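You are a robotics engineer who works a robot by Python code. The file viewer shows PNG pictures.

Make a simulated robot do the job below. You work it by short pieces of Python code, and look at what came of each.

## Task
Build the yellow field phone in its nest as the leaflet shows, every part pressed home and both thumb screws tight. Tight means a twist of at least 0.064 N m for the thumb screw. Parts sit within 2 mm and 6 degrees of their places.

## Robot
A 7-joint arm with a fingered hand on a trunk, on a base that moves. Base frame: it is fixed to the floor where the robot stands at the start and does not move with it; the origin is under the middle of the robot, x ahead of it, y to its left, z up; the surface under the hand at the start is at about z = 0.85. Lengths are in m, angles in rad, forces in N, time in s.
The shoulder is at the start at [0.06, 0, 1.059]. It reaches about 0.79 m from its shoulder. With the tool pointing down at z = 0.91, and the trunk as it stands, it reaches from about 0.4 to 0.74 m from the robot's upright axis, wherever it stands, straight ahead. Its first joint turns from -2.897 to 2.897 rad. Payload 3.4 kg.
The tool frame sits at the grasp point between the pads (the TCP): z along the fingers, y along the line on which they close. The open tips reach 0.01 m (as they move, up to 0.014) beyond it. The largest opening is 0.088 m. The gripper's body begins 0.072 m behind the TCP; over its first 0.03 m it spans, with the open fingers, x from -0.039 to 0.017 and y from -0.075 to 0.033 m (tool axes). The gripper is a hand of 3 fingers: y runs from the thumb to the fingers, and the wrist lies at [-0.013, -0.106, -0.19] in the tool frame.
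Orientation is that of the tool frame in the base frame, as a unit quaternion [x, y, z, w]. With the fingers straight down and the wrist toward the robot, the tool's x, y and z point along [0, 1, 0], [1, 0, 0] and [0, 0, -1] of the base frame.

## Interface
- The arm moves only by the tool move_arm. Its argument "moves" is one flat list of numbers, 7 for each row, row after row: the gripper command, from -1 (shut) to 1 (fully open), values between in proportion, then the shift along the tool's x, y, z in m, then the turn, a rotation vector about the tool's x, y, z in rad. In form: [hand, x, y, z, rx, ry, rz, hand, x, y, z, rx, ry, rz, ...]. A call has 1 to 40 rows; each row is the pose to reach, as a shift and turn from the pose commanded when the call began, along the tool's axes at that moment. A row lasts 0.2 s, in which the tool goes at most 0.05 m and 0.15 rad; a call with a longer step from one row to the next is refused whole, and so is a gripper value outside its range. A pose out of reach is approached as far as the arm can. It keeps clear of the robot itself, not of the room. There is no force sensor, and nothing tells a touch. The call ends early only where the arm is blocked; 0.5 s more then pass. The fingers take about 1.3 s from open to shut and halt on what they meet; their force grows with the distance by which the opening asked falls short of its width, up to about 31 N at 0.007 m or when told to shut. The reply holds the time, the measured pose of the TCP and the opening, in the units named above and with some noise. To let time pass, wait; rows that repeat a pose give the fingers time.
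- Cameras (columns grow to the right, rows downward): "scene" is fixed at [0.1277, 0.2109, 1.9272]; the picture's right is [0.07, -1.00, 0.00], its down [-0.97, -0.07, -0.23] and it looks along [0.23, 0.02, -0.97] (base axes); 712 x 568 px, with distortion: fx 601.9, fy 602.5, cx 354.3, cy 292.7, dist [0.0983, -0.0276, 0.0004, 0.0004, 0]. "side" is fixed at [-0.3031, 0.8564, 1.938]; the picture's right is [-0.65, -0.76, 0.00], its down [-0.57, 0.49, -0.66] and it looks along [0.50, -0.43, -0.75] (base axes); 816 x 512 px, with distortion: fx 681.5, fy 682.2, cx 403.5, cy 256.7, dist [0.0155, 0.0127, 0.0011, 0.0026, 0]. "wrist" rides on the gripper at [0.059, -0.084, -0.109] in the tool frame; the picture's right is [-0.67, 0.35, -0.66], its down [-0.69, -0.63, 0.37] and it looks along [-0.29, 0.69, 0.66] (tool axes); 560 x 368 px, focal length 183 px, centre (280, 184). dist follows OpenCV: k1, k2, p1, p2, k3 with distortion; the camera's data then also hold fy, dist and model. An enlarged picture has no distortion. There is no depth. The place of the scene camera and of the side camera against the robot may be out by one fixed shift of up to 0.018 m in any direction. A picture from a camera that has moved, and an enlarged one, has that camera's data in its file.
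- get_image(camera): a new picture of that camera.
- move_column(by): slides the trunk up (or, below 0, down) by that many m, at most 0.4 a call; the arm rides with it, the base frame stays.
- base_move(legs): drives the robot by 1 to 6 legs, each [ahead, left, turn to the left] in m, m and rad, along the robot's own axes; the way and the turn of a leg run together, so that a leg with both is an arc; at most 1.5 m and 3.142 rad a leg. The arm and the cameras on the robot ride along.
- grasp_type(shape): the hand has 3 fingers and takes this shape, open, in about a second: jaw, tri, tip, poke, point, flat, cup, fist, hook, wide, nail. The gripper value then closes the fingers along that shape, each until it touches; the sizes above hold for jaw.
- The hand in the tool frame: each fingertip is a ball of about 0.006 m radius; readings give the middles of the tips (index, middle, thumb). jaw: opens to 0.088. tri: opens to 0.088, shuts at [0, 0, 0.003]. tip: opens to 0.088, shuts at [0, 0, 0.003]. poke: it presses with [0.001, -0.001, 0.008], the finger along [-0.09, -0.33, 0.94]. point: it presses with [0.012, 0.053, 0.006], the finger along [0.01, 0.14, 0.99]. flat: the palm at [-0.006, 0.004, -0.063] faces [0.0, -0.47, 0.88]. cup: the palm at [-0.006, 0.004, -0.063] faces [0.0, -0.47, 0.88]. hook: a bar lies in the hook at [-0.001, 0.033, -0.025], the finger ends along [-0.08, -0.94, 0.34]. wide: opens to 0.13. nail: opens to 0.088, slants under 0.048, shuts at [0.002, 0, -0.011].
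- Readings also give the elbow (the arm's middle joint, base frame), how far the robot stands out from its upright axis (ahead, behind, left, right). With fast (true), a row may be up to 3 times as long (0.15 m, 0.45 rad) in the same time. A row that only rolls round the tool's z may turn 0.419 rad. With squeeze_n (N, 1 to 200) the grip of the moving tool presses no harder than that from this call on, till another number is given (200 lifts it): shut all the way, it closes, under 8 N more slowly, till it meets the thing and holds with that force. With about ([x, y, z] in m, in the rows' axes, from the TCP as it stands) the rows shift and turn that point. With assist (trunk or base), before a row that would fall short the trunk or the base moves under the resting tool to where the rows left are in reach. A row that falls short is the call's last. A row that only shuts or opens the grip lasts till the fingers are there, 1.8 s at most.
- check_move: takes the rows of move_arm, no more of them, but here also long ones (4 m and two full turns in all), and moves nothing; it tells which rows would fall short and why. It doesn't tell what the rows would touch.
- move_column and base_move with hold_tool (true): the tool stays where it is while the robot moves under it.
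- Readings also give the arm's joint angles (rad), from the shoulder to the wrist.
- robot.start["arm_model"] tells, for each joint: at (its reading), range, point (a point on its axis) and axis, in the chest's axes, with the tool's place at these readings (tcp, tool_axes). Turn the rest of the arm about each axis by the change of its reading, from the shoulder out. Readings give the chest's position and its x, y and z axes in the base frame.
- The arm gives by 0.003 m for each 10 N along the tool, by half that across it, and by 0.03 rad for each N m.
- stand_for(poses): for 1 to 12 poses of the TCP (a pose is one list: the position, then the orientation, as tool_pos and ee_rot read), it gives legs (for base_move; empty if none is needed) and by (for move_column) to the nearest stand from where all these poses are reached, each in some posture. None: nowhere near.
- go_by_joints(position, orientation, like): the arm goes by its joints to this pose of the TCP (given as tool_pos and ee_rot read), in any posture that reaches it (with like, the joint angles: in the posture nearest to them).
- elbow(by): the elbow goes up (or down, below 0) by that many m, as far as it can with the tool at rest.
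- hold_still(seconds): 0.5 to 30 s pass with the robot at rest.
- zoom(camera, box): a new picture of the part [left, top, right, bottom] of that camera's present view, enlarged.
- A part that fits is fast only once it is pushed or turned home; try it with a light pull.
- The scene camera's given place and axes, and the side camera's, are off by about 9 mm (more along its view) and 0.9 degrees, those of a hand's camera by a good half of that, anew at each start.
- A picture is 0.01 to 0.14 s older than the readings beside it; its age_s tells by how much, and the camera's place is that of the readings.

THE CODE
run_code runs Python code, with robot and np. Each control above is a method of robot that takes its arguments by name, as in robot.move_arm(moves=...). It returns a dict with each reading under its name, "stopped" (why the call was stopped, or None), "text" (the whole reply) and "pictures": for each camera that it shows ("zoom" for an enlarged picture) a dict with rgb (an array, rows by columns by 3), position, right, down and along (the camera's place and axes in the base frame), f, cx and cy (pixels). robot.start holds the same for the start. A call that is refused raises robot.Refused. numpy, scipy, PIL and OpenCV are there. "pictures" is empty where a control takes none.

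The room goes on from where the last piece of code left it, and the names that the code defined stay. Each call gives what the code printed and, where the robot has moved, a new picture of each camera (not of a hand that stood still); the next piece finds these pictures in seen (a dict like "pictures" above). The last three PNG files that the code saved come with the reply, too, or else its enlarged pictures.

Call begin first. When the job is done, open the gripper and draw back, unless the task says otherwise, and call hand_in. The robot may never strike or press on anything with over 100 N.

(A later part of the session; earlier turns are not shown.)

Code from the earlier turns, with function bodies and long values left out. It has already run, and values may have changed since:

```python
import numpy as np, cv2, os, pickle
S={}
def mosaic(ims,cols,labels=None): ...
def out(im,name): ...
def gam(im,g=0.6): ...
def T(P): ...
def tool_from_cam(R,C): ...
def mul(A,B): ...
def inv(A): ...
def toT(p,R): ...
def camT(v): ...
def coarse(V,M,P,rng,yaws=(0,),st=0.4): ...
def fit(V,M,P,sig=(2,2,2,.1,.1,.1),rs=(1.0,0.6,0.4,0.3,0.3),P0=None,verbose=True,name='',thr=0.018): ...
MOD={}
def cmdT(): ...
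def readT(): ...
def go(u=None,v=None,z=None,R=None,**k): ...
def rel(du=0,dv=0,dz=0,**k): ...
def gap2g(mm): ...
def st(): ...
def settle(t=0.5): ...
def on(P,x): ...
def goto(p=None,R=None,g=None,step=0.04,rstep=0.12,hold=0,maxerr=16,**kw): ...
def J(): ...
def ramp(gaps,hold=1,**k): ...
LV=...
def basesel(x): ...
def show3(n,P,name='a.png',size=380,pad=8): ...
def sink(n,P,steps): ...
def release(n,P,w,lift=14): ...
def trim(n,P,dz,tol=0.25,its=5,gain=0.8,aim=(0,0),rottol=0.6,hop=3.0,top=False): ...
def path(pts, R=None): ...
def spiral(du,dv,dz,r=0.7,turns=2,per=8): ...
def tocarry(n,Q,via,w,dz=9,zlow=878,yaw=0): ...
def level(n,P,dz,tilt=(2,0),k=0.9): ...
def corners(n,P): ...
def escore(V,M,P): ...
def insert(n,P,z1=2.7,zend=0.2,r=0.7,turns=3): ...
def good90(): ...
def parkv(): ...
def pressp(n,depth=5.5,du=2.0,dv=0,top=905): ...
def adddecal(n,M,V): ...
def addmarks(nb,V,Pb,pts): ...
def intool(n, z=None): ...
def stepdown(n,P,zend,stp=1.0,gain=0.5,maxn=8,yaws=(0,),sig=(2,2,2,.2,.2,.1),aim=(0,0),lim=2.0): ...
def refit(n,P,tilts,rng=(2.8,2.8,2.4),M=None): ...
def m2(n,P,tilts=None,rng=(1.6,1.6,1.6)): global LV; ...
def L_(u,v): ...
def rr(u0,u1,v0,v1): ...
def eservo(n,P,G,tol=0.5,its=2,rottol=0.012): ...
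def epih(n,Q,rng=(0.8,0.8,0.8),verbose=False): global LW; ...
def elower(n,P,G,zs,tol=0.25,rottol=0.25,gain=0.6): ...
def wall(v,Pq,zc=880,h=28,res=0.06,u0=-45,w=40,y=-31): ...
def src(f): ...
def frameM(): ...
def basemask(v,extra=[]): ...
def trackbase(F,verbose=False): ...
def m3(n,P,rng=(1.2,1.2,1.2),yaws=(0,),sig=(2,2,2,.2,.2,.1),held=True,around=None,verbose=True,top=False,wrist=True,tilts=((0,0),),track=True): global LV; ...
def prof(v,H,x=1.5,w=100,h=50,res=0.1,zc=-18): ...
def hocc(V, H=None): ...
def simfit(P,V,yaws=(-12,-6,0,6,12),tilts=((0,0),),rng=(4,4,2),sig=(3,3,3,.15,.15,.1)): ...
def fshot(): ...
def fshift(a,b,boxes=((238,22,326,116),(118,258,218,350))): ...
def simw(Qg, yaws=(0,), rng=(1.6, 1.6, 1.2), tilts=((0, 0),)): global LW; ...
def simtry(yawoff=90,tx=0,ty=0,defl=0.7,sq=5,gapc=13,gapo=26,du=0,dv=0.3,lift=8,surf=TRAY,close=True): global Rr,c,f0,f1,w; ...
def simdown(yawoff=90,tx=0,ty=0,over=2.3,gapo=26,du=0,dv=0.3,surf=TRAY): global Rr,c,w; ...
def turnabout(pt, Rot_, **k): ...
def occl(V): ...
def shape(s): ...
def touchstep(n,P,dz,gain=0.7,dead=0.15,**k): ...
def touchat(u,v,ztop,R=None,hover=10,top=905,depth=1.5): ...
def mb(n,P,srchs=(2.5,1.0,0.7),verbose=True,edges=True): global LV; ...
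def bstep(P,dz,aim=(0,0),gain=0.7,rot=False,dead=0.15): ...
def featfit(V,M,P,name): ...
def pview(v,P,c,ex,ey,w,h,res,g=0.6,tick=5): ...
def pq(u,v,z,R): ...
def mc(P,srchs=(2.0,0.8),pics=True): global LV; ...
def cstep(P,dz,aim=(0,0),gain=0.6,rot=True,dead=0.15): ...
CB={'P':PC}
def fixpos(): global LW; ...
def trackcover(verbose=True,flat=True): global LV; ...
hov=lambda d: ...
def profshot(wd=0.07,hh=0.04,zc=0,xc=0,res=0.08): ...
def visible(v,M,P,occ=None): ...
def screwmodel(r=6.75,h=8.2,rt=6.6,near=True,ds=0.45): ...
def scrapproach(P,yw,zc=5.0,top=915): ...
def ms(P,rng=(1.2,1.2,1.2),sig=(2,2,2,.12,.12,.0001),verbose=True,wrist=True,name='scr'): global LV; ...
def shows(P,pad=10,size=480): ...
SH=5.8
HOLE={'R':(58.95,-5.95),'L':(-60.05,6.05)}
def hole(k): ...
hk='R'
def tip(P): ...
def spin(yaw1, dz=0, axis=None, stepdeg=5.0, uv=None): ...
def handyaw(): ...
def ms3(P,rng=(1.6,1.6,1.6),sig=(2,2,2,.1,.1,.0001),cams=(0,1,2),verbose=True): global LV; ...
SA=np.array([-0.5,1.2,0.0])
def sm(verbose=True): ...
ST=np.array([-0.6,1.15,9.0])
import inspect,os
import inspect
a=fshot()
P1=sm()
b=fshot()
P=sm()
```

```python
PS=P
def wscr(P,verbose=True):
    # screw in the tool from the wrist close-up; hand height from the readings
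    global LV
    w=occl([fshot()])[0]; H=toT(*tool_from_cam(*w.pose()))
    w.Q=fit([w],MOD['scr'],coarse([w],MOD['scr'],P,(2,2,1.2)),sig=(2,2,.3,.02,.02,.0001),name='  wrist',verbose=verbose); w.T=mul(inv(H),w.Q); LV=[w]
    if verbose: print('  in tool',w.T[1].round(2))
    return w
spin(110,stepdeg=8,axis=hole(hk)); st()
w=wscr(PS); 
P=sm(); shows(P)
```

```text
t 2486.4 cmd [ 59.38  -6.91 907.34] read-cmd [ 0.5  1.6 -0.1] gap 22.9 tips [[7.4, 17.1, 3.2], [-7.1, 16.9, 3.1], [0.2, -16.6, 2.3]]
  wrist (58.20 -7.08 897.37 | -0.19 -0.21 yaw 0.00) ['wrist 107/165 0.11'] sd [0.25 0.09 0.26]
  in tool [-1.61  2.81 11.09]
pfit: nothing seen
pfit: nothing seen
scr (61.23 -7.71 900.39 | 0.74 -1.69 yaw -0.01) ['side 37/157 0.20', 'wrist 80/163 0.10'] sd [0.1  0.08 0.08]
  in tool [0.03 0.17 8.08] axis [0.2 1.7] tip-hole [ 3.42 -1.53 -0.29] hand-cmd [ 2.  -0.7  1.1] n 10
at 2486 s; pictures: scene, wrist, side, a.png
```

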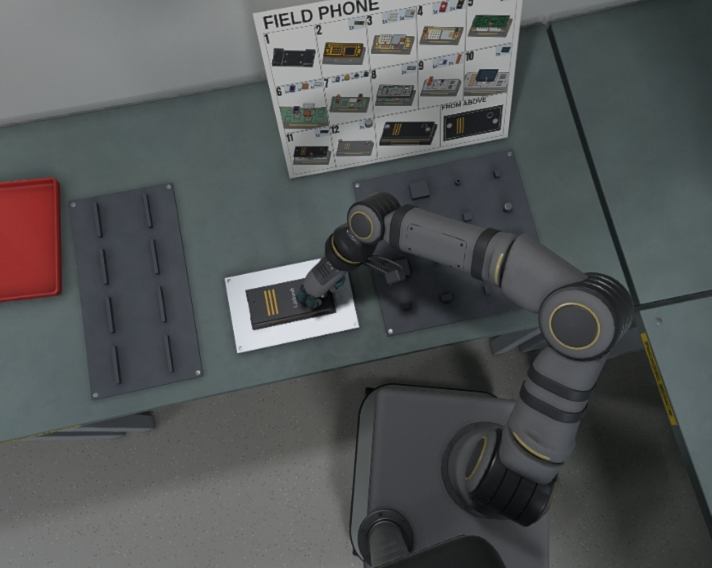

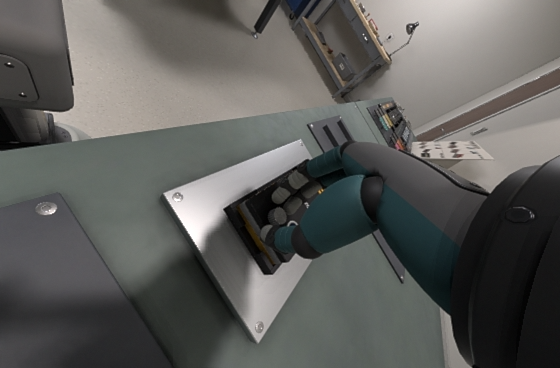

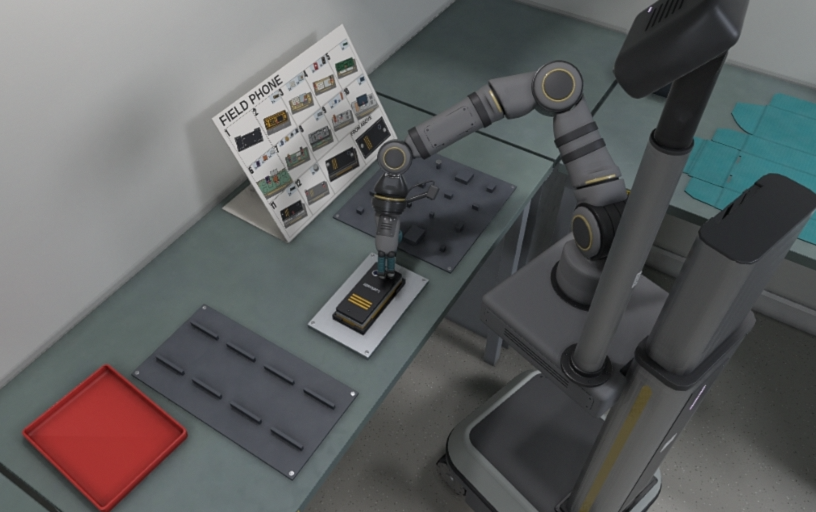

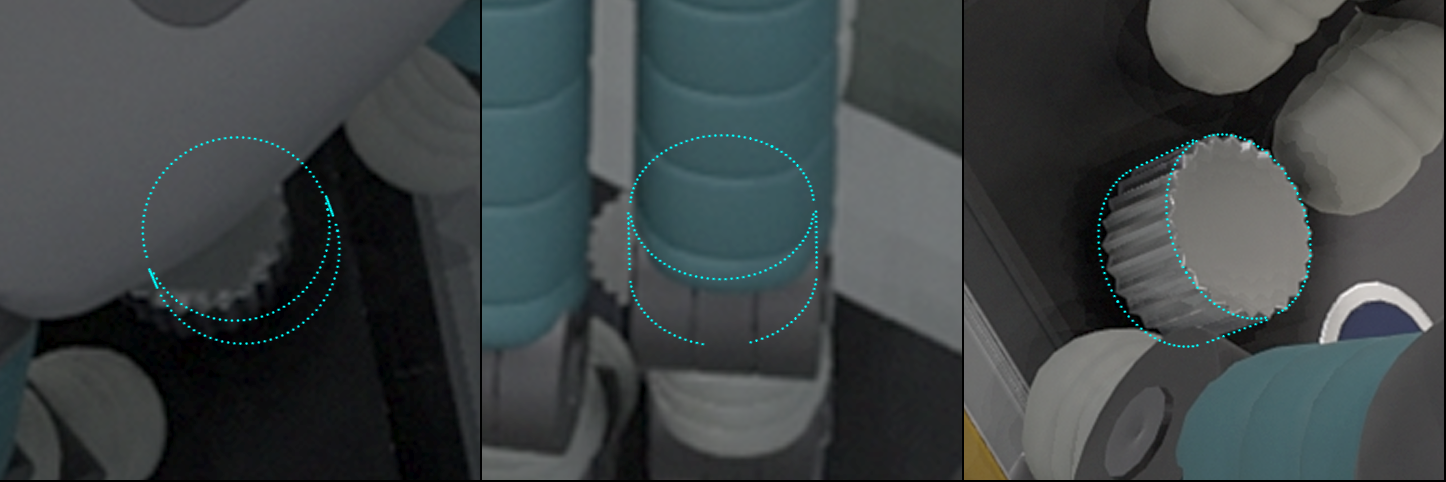

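```python
def wtool(P,verbose=False):
    w=wscr(P,verbose=verbose); H=toT(*tool_from_cam(*w.pose())); c=mul(inv(H),camT(w))[1]; T=w.T[1]; zt=readT()[1][2]-P[1][2]
    return c+(T-c)*(zt-c[2])/(T[2]-c[2])
def tdisp(d):  # tool-frame xy -> table uv
    return (cmdT()[0]@np.r_[d[:2],0])[:2]
t=wtool(PS); print(t.round(2), tdisp(t-ST).round(2))
ramp([17],hold=3,squeeze_n=8); goto(g=gap2g(4),hold=5,squeeze_n=8); st()
print(wtool(PS).round(2)); ims=[LV[0]]
rel(dz=-1.2,step=0.001); settle(); st()
for y in (65,20,-25,-65):
    spin(y,dz=-0.08,axis=hole(hk)); st(); print(y,wtool(PS).round(2)); ims.append(LV[0])
    if y in (20,-25): sm()
out(mosaic([v.rgb for v in ims],3),'b.png')
```

```text
[-0.83  1.66  9.52] [-0.56  0.04]
t 2490.1 cmd [ 59.38  -6.91 907.34] read-cmd [ 0.4  1.5 -0.3] gap 9.0 tips [[8.0, 9.3, 3.1], [-8.8, 11.6, 3.4], [-0.4, -9.7, 2.0]]
[-0.81  0.64  9.32]
t 2491.3 cmd [ 59.38  -6.91 906.14] read-cmd [-0.1  1.1  0.6] gap 9.0 tips [[8.0, 9.3, 3.1], [-8.0, 10.7, 2.4], [-0.4, -9.7, 2.0]]
t 2494.2 cmd [ 58.4   -7.66 906.06] read-cmd [ 1.2  0.8 -0.3] gap 8.9 tips [[8.0, 9.3, 3.1], [-6.8, 10.6, 2.7], [-0.4, -9.7, 2.0]]
65 [-0.66  0.62  8.12]
t 2497.2 cmd [ 57.18  -7.5  905.98] read-cmd [ 0.2 -0.3  0.6] gap 7.4 tips [[6.7, 8.0, 2.8], [-6.6, 11.4, 4.3], [0.7, -9.9, 2.5]]
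20 [-1.02  0.72  8.92]
scr (57.82 -6.27 897.56 | -2.26 1.36 yaw -0.03) ['side 43/80 0.08', 'wrist 33/87 0.06'] sd [0.12 0.2  0.2 ]
  in tool [-1.33  1.53  9.91] axis [-2.2  1.6] tip-hole [-0.3  -0.39 -3.12] hand-cmd [-0.1 -0.7  1.5] n 10
t 2500.1 cmd [ 56.43  -6.52 905.9 ] read-cmd [-0.9 -1.1  0.9] gap 8.2 tips [[7.0, 9.1, 3.6], [-6.6, 11.4, 4.3], [0.9, -8.9, 1.7]]
-25 [-1.14  1.5   9.12]
scr (58.17 -5.89 896.56 | -0.04 0.53 yaw -0.00) ['side 4/85 0.38', 'wrist 32/81 0.10'] sd [0.36 0.29 0.43]
  in tool [-1.49  2.24 10.25] axis [-0.8  0.4] tip-hole [ 0.13  0.21 -4.12] hand-cmd [-0.6 -0.8  0.9] n 11
t 2502.7 cmd [ 56.52  -5.43 905.82] read-cmd [-0.6 -0.2  1. ] gap 8.5 tips [[7.0, 9.1, 3.6], [-6.6, 11.4, 4.3], [-0.2, -9.8, 1.7]]
-65 [-0.94  1.34  9.12]
at 2503 s; pictures: scene, wrist, side, b.png
```

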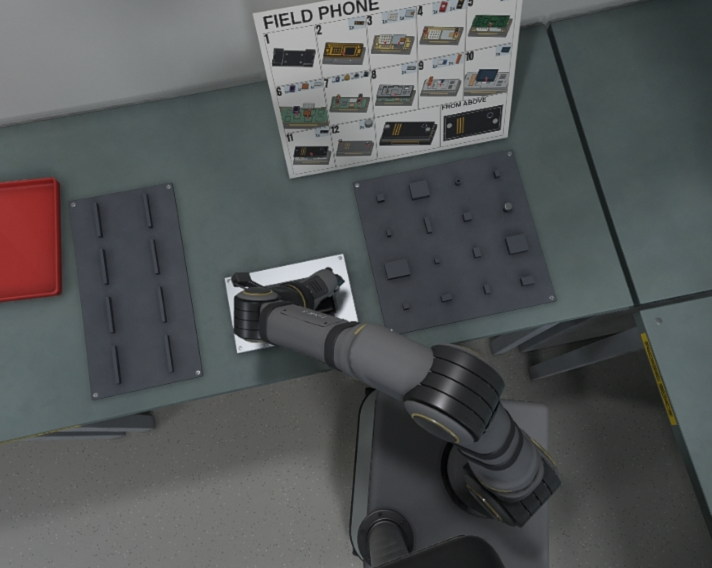

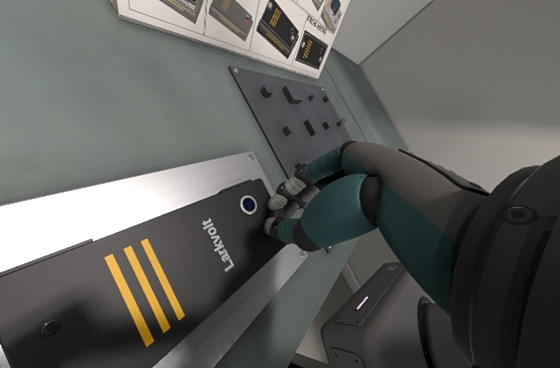

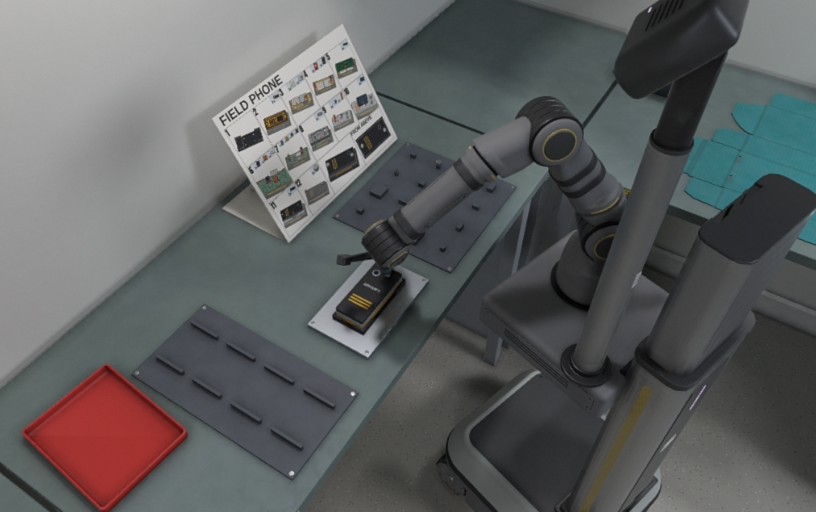

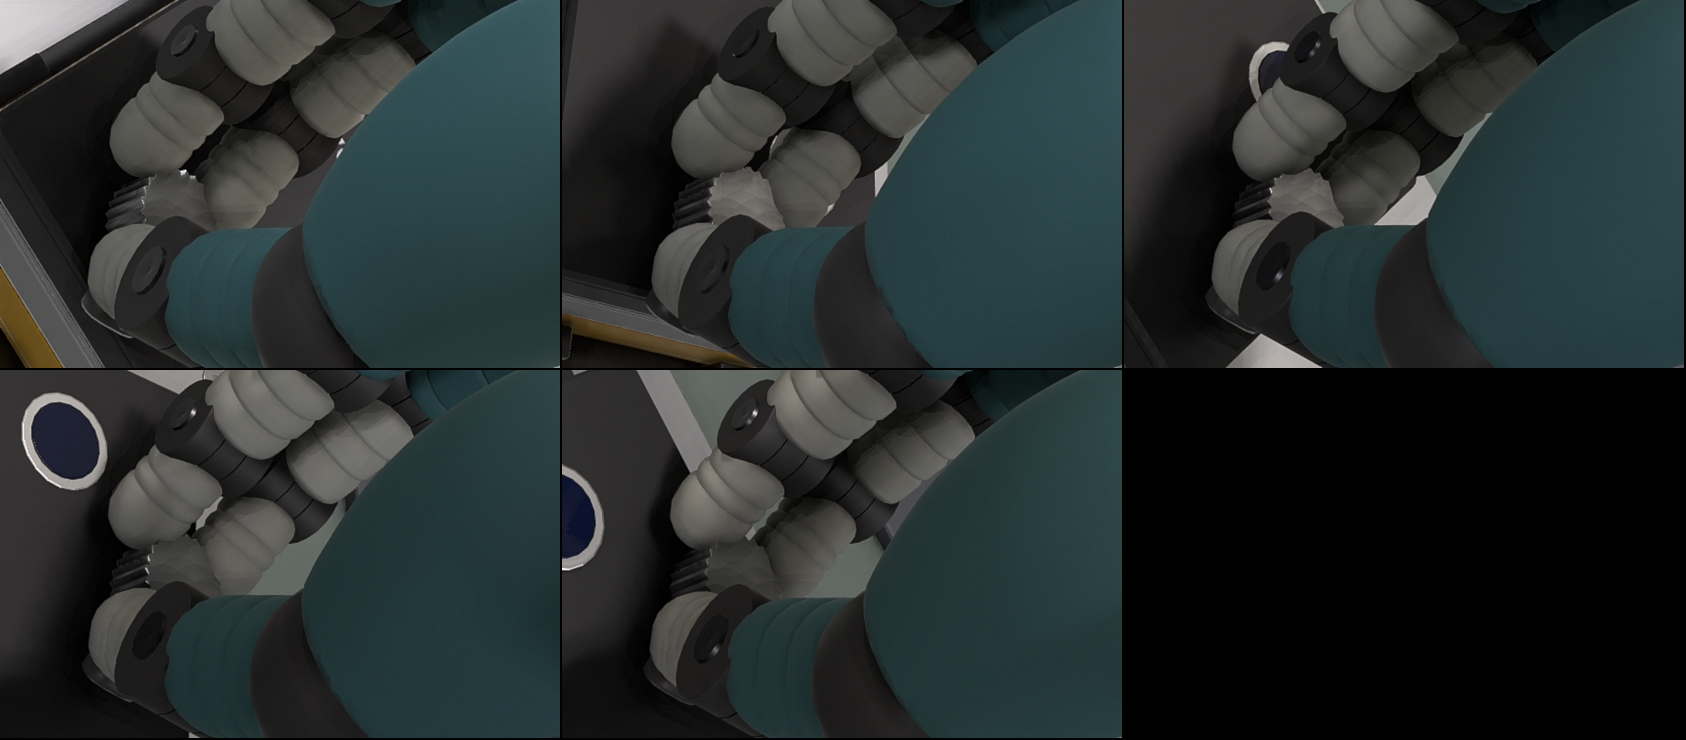

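```python
def recentre(z=None):
    C=cmdT(); a=on(C,SA); h=hole(hk); go(C[1][0]+h[0]-a[0],C[1][1]+h[1]-a[1],C[1][2] if z is None else z,step=0.002); settle()
def back(yaw=35,z=907.3,meas=True):
    global PS
    ramp([14,24],hold=3); recentre(z); spin(yaw,stepdeg=8,axis=hole(hk))
    if meas:
        trackcover(verbose=False); PS=ms3(PS,rng=(1.0,1.0,1.6),sig=(1,1,1,.05,.05,.0001),cams=(1,2)); print('  head above cover %.2f'%(PS[1][2]-hole(hk)[2]),'cover',CB['P'][1].round(2))
back(); shows(PS)
```

```text
scr (58.41 -6.00 897.27 | -0.72 -0.48 yaw 0.01) ['side 104/166 0.11', 'wrist 90/146 0.11'] sd [0.07 0.09 0.08]
  in tool [-0.89  0.76 10.5 ] axis [-0.2  0.7] tip-hole [-0.06  0.02 -3.41] hand-cmd [-0.2  0.2  0.5] n 10
  head above cover 2.39 cover [ -0.41   0.07 887.88]
at 2510 s; pictures: scene, wrist, side, a.png
```

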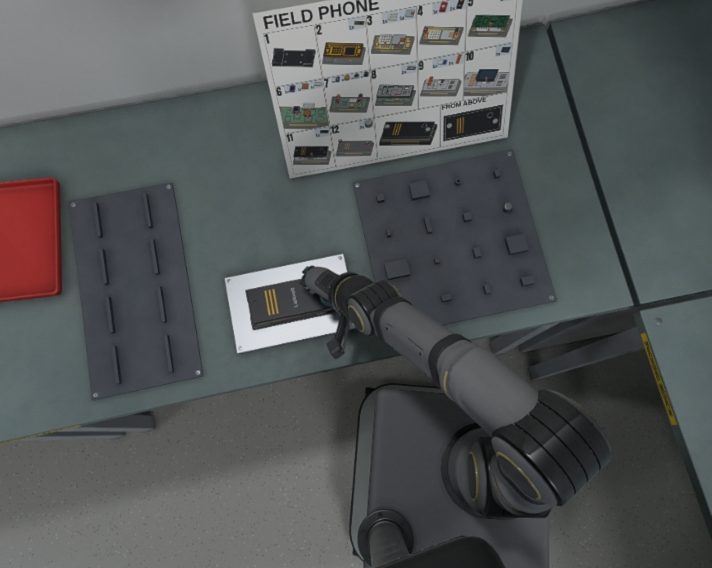

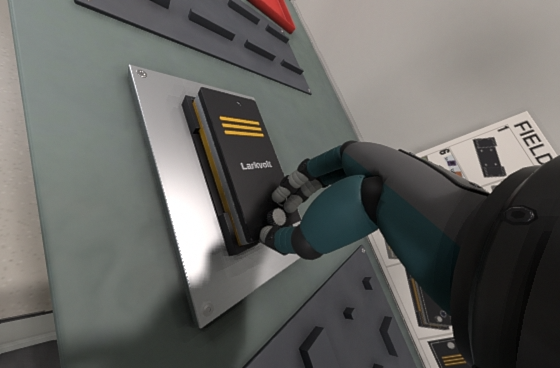

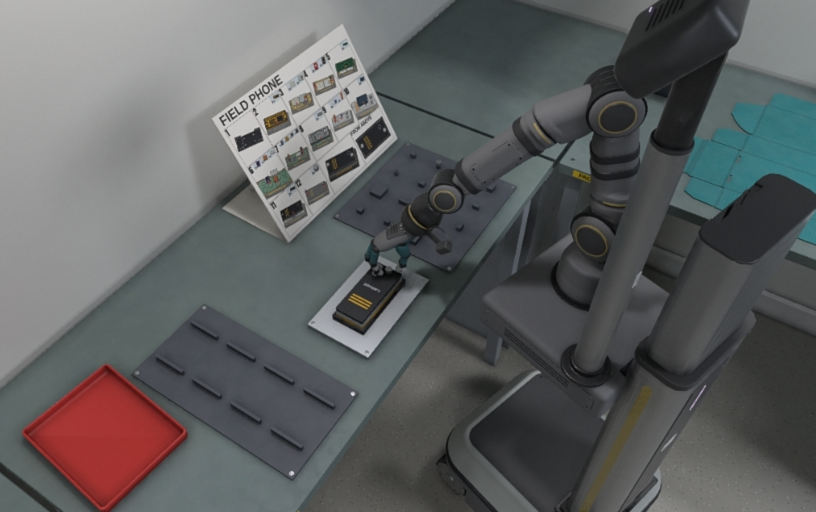

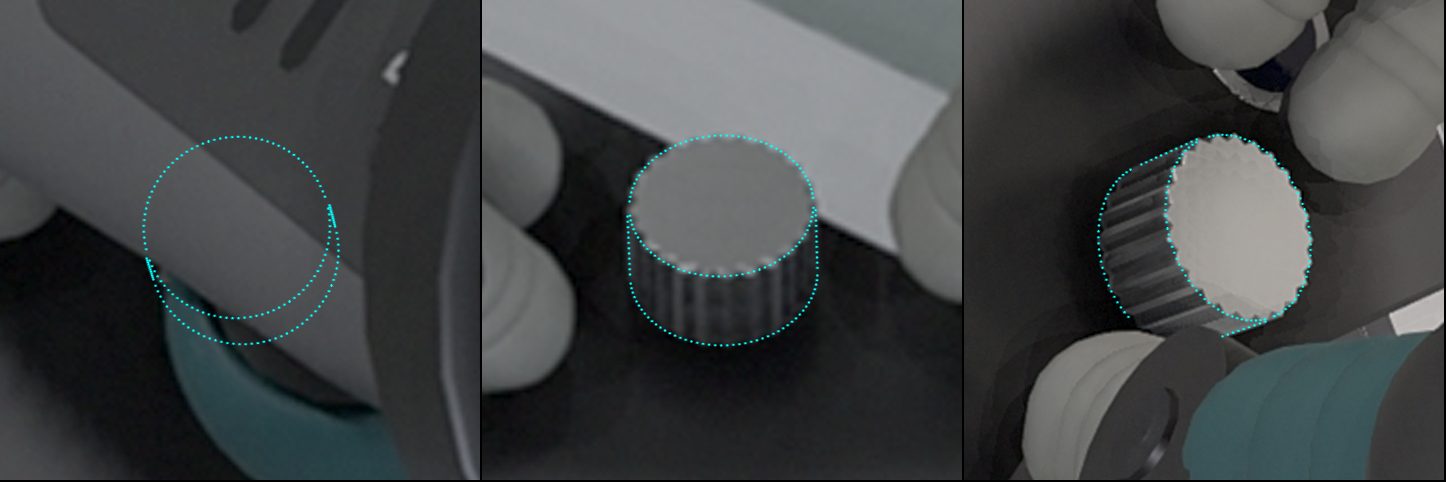

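```python
def stroke(y0=110,y1=-65,sq=8,press=0.8,zmin=905.0,verbose=True):
    spin(y0,stepdeg=8,axis=hole(hk)); zg=max(PS[1][2]+9.6,zmin+0.6); recentre(zg)
    t=wtool(PS); d=tdisp(t-ST); print('  off',d.round(2),'zt %.1f'%t[2])
    if np.linalg.norm(d)>0.9:
        d=d*min(1,2/np.linalg.norm(d))*0.8; rel(du=d[0],dv=d[1],step=0.002); settle(); t=wtool(PS); print('  off',tdisp(t-ST).round(2))
    ramp([17],hold=3,squeeze_n=sq); goto(g=gap2g(4),hold=5,squeeze_n=sq); a=fshot()
    go(z=max(zg-press,zmin),step=0.001); st()
    ims=[a]
    for y in np.linspace(y0,y1,3)[1:]:
        C=cmdT(); spin(y,dz=max(-0.18,zmin-C[1][2]),axis=hole(hk)); ims.append(fshot())
    st(); return ims
IM=[]
for i in range(2):
    IM+=stroke(); back()
out(mosaic([v.rgb[130:300,60:260] for v in IM],3),'b.png'); shows(PS)
```

```text
off [-0.74  0.65] zt 11.2
  off [ 0.72 -0.66]
t 2519.2 cmd [ 59.22  -5.63 906.07] read-cmd [-0.2 -0.6  0.2] gap 10.2 tips [[7.3, 8.6, 3.3], [-6.9, 9.7, 3.6], [0.0, -9.7, 2.3]]
t 2528.6 cmd [ 57.86  -6.61 905.71] read-cmd [ 0.4 -0.1  0.1] gap 8.7 tips [[7.3, 8.6, 3.3], [-7.5, 9.4, 1.8], [0.0, -9.7, 2.3]]
scr (58.64 -6.04 896.98 | -0.87 -0.48 yaw 0.01) ['side 104/166 0.10', 'wrist 92/163 0.12'] sd [0.06 0.08 0.08]
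  in tool [-0.5   2.19 11.73] axis [-0.2  0.9] tip-hole [-0.06  0.   -3.73] hand-cmd [ 0.7 -0.8  1.4] n 10
  head above cover 2.07 cover [ -0.21  -0.24 887.9 ]
  off [0.27 0.19] zt 10.8
t 2545.0 cmd [ 60.04  -6.19 905.78] read-cmd [-0.6  1.3  1.6] gap 9.4 tips [[6.7, 10.1, 2.6], [-6.6, 10.7, 2.5], [-0.6, -10.4, 2.5]]
t 2554.2 cmd [ 57.45  -6.19 905.42] read-cmd [-0.1 -0.4  1.6] gap 8.1 tips [[6.7, 10.1, 2.6], [-7.8, 9.9, 3.7], [0.4, -8.9, 1.5]]
scr (58.60 -6.06 896.62 | -0.83 0.41 yaw 0.01) ['side 106/166 0.09', 'wrist 91/164 0.11'] sd [0.06 0.09 0.08]
  in tool [-0.36  1.45 12.09] axis [-0.9  0.6] tip-hole [-0.19 -0.02 -4.08] hand-cmd [ 0.1 -0.1  1.4] n 10
  head above cover 1.72 cover [ -0.2   -0.23 887.9 ]
at 2562 s; pictures: scene, wrist, side, b.png, a.png
```

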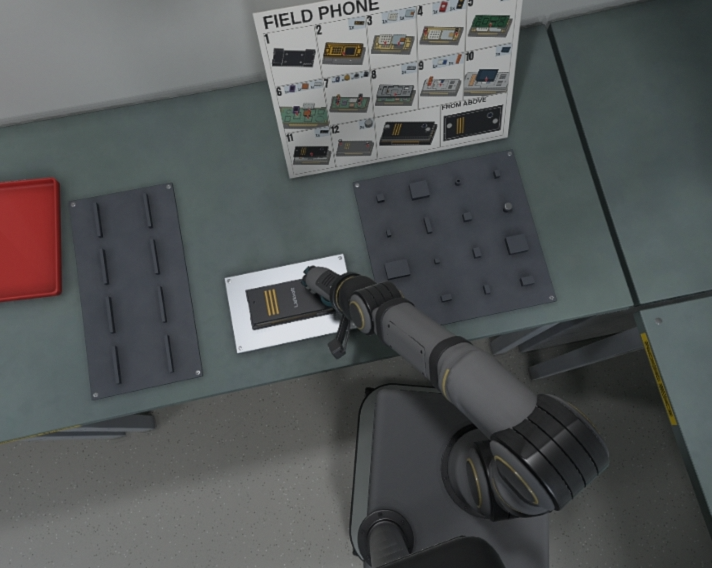

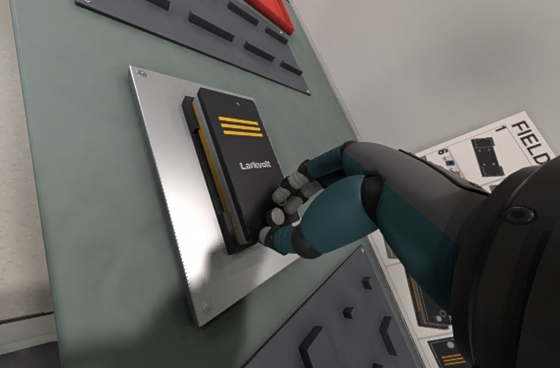

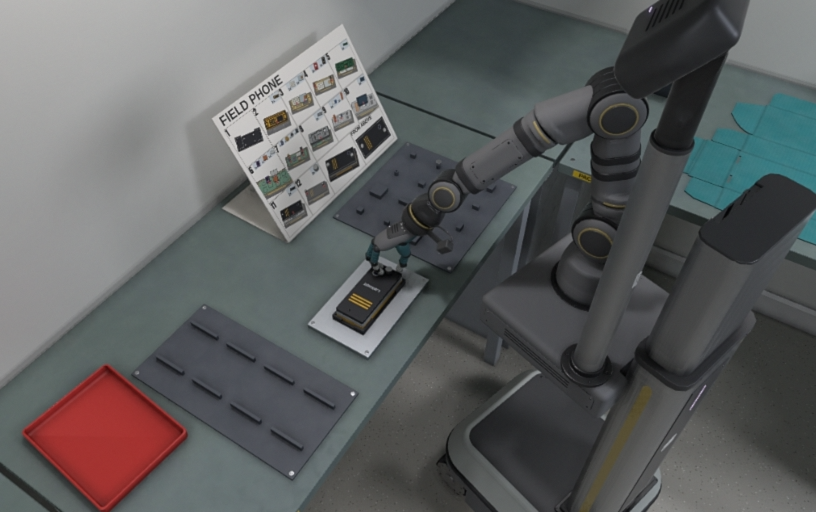

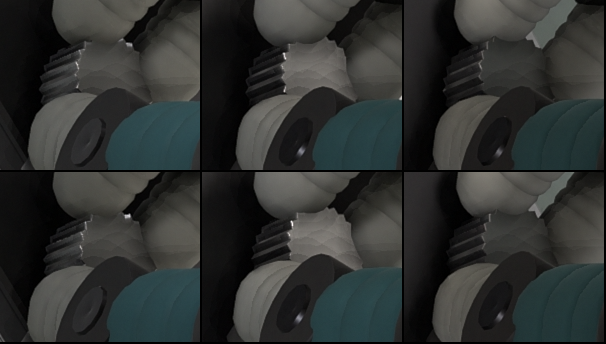

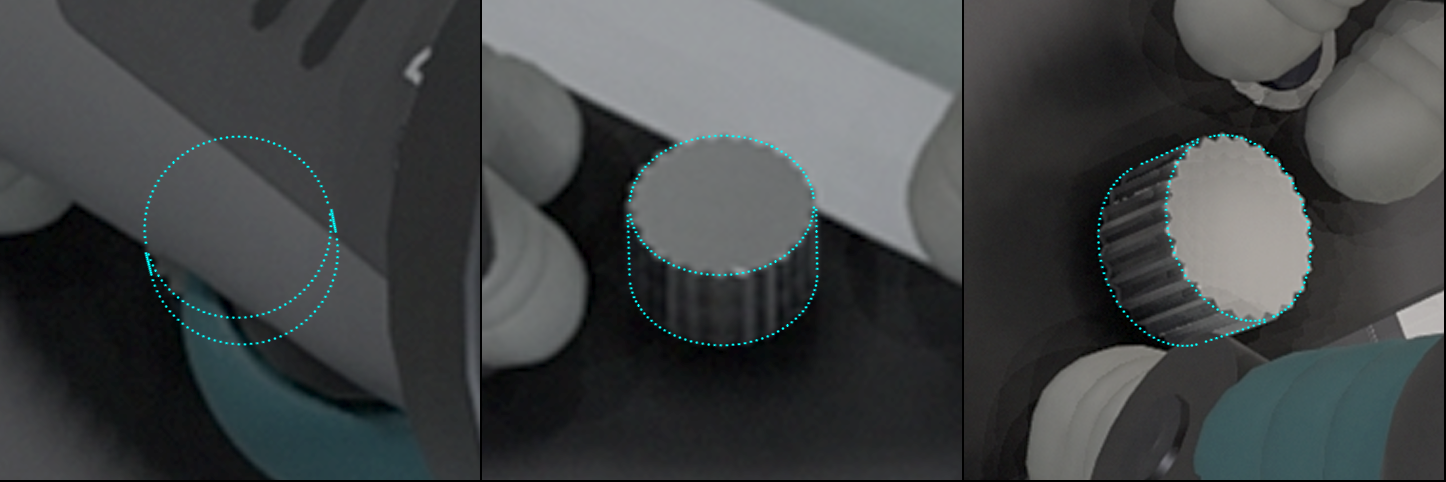

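```python
def rz(n=3):
    zs=[readT()[1][2]]
    for i in range(n-1): settle(); zs.append(readT()[1][2])
    return np.mean(zs)
def setz(zt,its=3,tol=0.35):
    for i in range(its):
        e=rz(2)-zt
        if abs(e)<tol: break
        z=np.clip(cmdT()[1][2]-e*0.8,zt-2.2,zt+1.5); go(z=z,step=0.001); settle()
    return rz(2)
def stroke(y0=110,y1=-65,sq=8,press=0.4,zmin=905.9,verbose=True):
    spin(y0,stepdeg=8,axis=hole(hk)); zg=max(PS[1][2]+9.3,zmin); recentre(zg)
    t=wtool(PS); d=tdisp(t-ST); print('  off',d.round(2),'zt %.1f'%t[2])
    if np.linalg.norm(d)>1.1:
        d=d*min(1,2/np.linalg.norm(d))*0.5; rel(du=d[0],dv=d[1],step=0.002); settle(); t=wtool(PS); print('  off',tdisp(t-ST).round(2))
    print('  z %.2f'%setz(zg),'for %.2f'%zg)
    ramp([17],hold=3,squeeze_n=sq); goto(g=gap2g(4),hold=5,squeeze_n=sq); a=fshot()
    if press: rel(dz=-press,step=0.001)
    st(); ims=[a]
    for y in np.linspace(y0,y1,3)[1:]:
        spin(y,dz=-0.15 if zg>zmin+0.3 else 0,axis=hole(hk)); ims.append(fshot()); st()
    return ims
IM=[]
for i in range(3):
    IM+=stroke(); J(); back()
out(mosaic([v.rgb[130:300,60:260] for v in IM],3),'b.png'); shows(PS)
```

```text
off [-1.31 -0.07] zt 10.5
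  off [-1.03  0.06]
  z 904.90 for 905.92
t 2576.8 cmd [ 59.4   -6.22 904.44] read-cmd [-0.1  0.2  0.1] gap 10.9 tips [[6.7, 10.0, 3.2], [-7.7, 10.6, 2.9], [0.4, -9.7, 2.0]]
t 2581.7 cmd [ 58.68  -6.77 904.44] read-cmd [-0.1 -0.7  0.8] gap 11.1 tips [[7.7, 10.0, 3.2], [-7.6, 9.3, 2.9], [0.4, -9.7, 2.0]]
t 2586.4 cmd [ 58.1   -6.09 904.44] read-cmd [-0.4  0.3  0.2] gap 9.7 tips [[7.7, 10.0, 3.2], [-8.1, 9.0, 3.2], [0.4, -9.7, 2.0]]
joints [-1.072, 0.44, 0.038, 1.791, -0.651, 1.258, 2.265]
scr (58.57 -5.71 896.31 | -0.55 0.06 yaw 0.01) ['side 114/166 0.09', 'wrist 100/164 0.11'] sd [0.06 0.08 0.08]
  in tool [-0.48  2.33 11.56] axis [-0.6  0.2] tip-hole [-0.18  0.06 -4.39] hand-cmd [ 0.4 -0.5  0.6] n 10
  head above cover 1.41 cover [ -0.21   0.07 887.9 ]
  off [-0.2  -0.06] zt 9.9
  z 906.20 for 905.90
t 2604.1 cmd [ 60.05  -5.89 905.5 ] read-cmd [1.  0.1 0.6] gap 9.0 tips [[6.5, 9.5, 3.1], [-7.1, 10.1, 2.9], [1.1, -10.4, 2.1]]
t 2608.9 cmd [ 58.75  -7.13 905.5 ] read-cmd [-0.  -0.4 -0.3] gap 9.0 tips [[6.5, 9.5, 3.1], [-7.1, 10.1, 2.9], [0.6, -10.0, 1.9]]
t 2613.5 cmd [ 57.45  -5.88 905.5 ] read-cmd [-0.8 -0.8  0.3] gap 8.0 tips [[7.2, 8.0, 2.4], [-7.1, 10.1, 2.9], [0.6, -10.0, 1.9]]
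joints [-1.141, 0.44, -0.044, 1.784, -0.616, 1.248, 2.238]
scr (58.61 -6.10 896.06 | -0.96 -0.46 yaw 0.01) ['side 97/167 0.12', 'wrist 95/148 0.09'] sd [0.07 0.08 0.08]
  in tool [-0.41  0.97 12.1 ] axis [-0.3  1.1] tip-hole [-0.08 -0.07 -4.64] hand-cmd [-0.2 -0.1  0.9] n 10
  head above cover 1.16 cover [ -0.21  -0.23 887.9 ]
  off [-0.46 -0.43] zt 10.3
  z 906.30 for 905.90
t 2634.0 cmd [ 60.04  -6.19 904.26] read-cmd [0.9 0.3 1.9] gap 10.3 tips [[6.1, 9.0, 2.9], [-8.6, 9.5, 2.7], [0.1, -10.4, 2.3]]
t 2638.9 cmd [ 58.74  -7.43 904.26] read-cmd [-0.4  0.1  0.7] gap 10.1 tips [[6.1, 9.0, 2.9], [-8.6, 9.5, 2.7], [0.5, -9.4, 2.1]]
t 2643.4 cmd [ 57.45  -6.19 904.26] read-cmd [-1. -0.  1.] gap 9.2 tips [[6.1, 9.0, 2.9], [-5.9, 10.3, 2.6], [0.5, -9.4, 2.1]]
joints [-1.248, 0.447, -0.171, 1.784, -0.565, 1.227, 2.208]
scr (58.59 -6.13 895.84 | -0.67 -0.58 yaw 0.01) ['side 114/166 0.09', 'wrist 98/163 0.09'] sd [0.06 0.08 0.08]
  in tool [-0.03  2.   11.62] axis [-0.  1.] tip-hole [-0.1  -0.07 -4.85] hand-cmd [ 0.7 -0.4  0.2] n 10
  head above cover 0.94 cover [ -0.21  -0.23 887.9 ]
at 2652 s; pictures: scene, wrist, side, b.png, a.png
```

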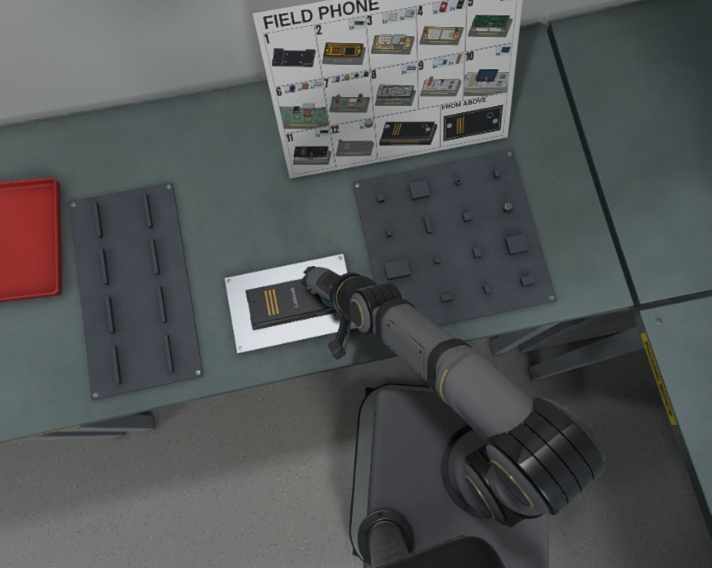

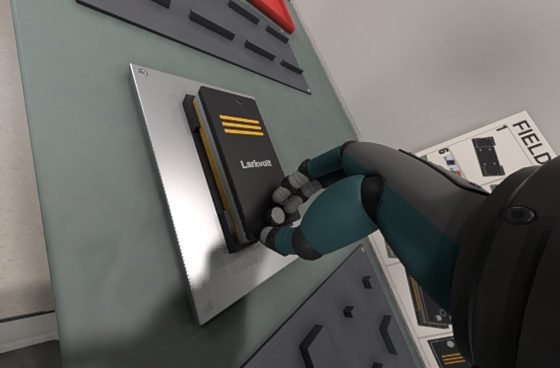

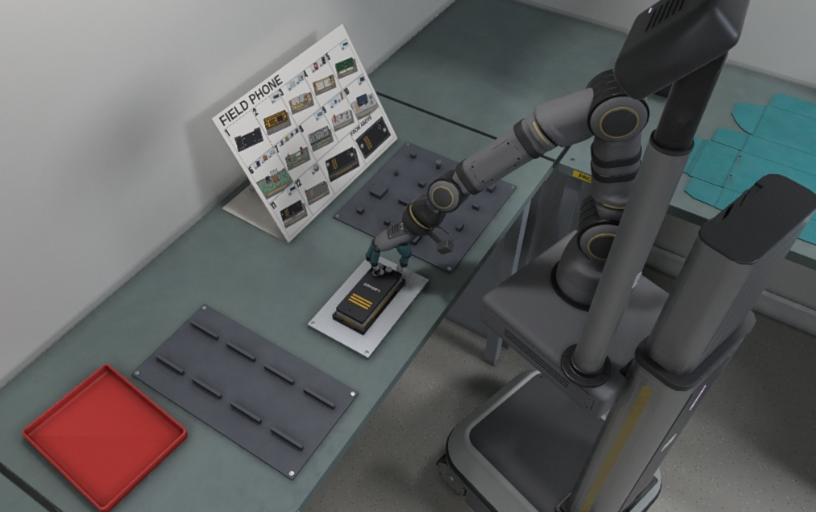

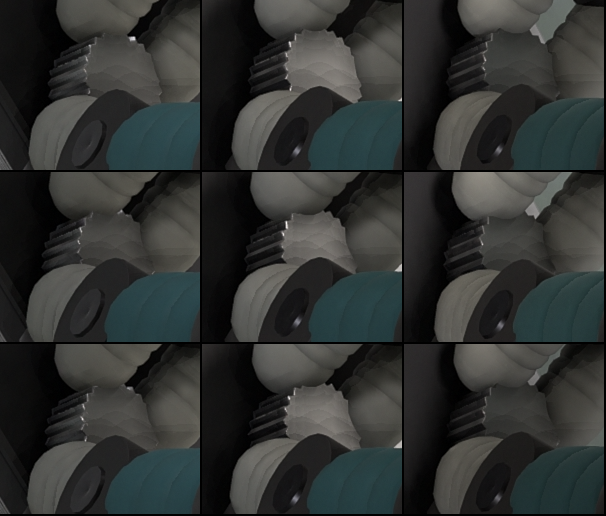

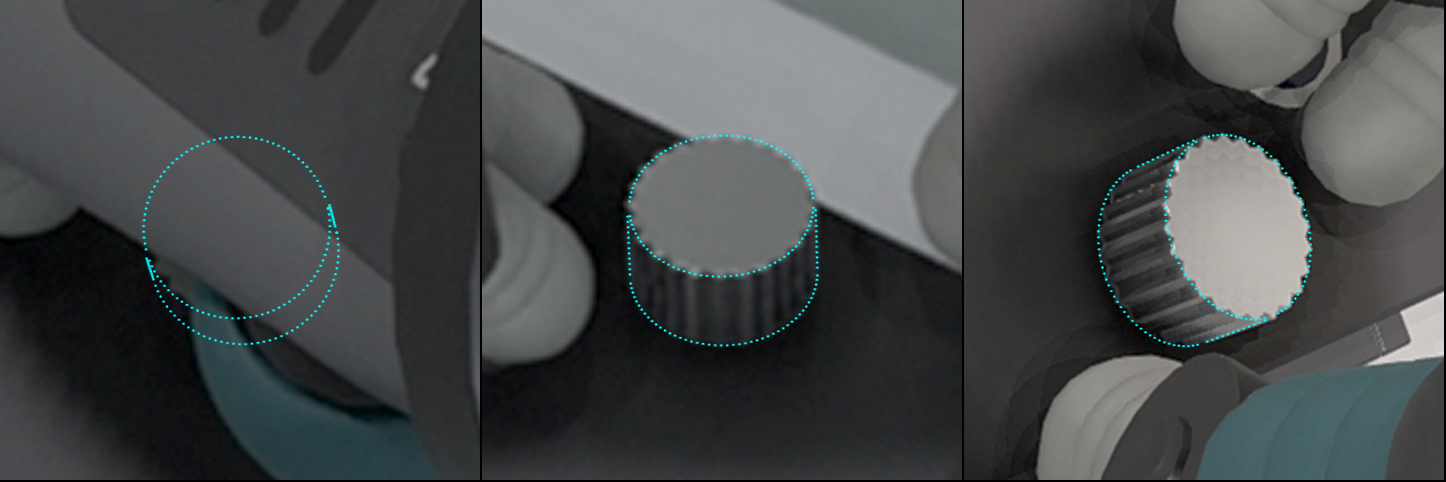

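```python
IM=[]
for i in range(2):
    IM+=stroke(press=0.2); J(); back()
out(mosaic([cv2.resize(gam(v.rgb[140:270,80:240],0.6),None,fx=3,fy=3,interpolation=cv2.INTER_CUBIC) for v in IM],3),'b.png'); shows(PS)
```

```text
off [-0.07  0.86] zt 10.7
  z 906.30 for 905.90
t 2664.3 cmd [ 60.05  -6.18 904.54] read-cmd [0.8 0.9 1. ] gap 10.8 tips [[8.0, 10.0, 3.4], [-7.3, 12.1, 2.8], [-0.1, -8.0, 1.7]]
t 2669.1 cmd [ 58.75  -7.42 904.54] read-cmd [ 0.1 -1.   1.4] gap 11.6 tips [[7.0, 10.7, 2.4], [-8.1, 11.4, 1.9], [-0.1, -8.0, 1.7]]
t 2673.8 cmd [ 57.45  -6.18 904.54] read-cmd [ 0.4 -1.1  1.2] gap 9.3 tips [[6.8, 9.5, 2.7], [-7.7, 8.6, 1.7], [0.1, -10.3, 2.7]]
joints [-1.325, 0.449, -0.265, 1.787, -0.524, 1.21, 2.176]
scr (58.62 -6.00 895.36 | -0.66 -0.16 yaw 0.01) ['side 112/166 0.09', 'wrist 91/163 0.11'] sd [0.06 0.08 0.08]
  in tool [-0.27  1.74 12.57] axis [-0.1  0.4] tip-hole [-0.12  0.03 -5.34] hand-cmd [ 0.4 -0.1  0.6] n 10
  head above cover 0.46 cover [ -0.21  -0.19 887.9 ]
  off [-0.21 -0.01] zt 11.2
  z 906.10 for 905.90
t 2694.7 cmd [ 60.05  -6.16 904.14] read-cmd [0.7 0.2 1.9] gap 8.9 tips [[8.2, 9.5, 3.2], [-8.3, 10.9, 2.8], [-0.2, -8.6, 1.9]]
t 2699.7 cmd [ 58.75  -7.4  904.14] read-cmd [-0.5  0.7  1.5] gap 10.3 tips [[7.2, 9.7, 2.9], [-7.1, 11.0, 3.3], [-0.2, -8.6, 1.9]]
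t 2704.4 cmd [ 57.45  -6.15 904.14] read-cmd [-1.4 -0.7  0.3] gap 7.8 tips [[7.1, 8.9, 3.1], [-7.2, 10.2, 2.8], [0.2, -10.1, 2.3]]
joints [-1.4, 0.463, -0.354, 1.785, -0.485, 1.192, 2.147]
scr (58.66 -6.00 895.03 | -0.69 -0.34 yaw 0.01) ['side 98/166 0.11', 'wrist 103/158 0.11'] sd [0.06 0.09 0.08]
  in tool [-0.71  1.65 13.7 ] axis [-0.2  0.8] tip-hole [-0.05  0.04 -5.67] hand-cmd [-0.  -0.4  1.4] n 10
  head above cover 0.13 cover [ -0.21  -0.22 887.9 ]
at 2713 s; pictures: scene, wrist, side, b.png, a.png
```

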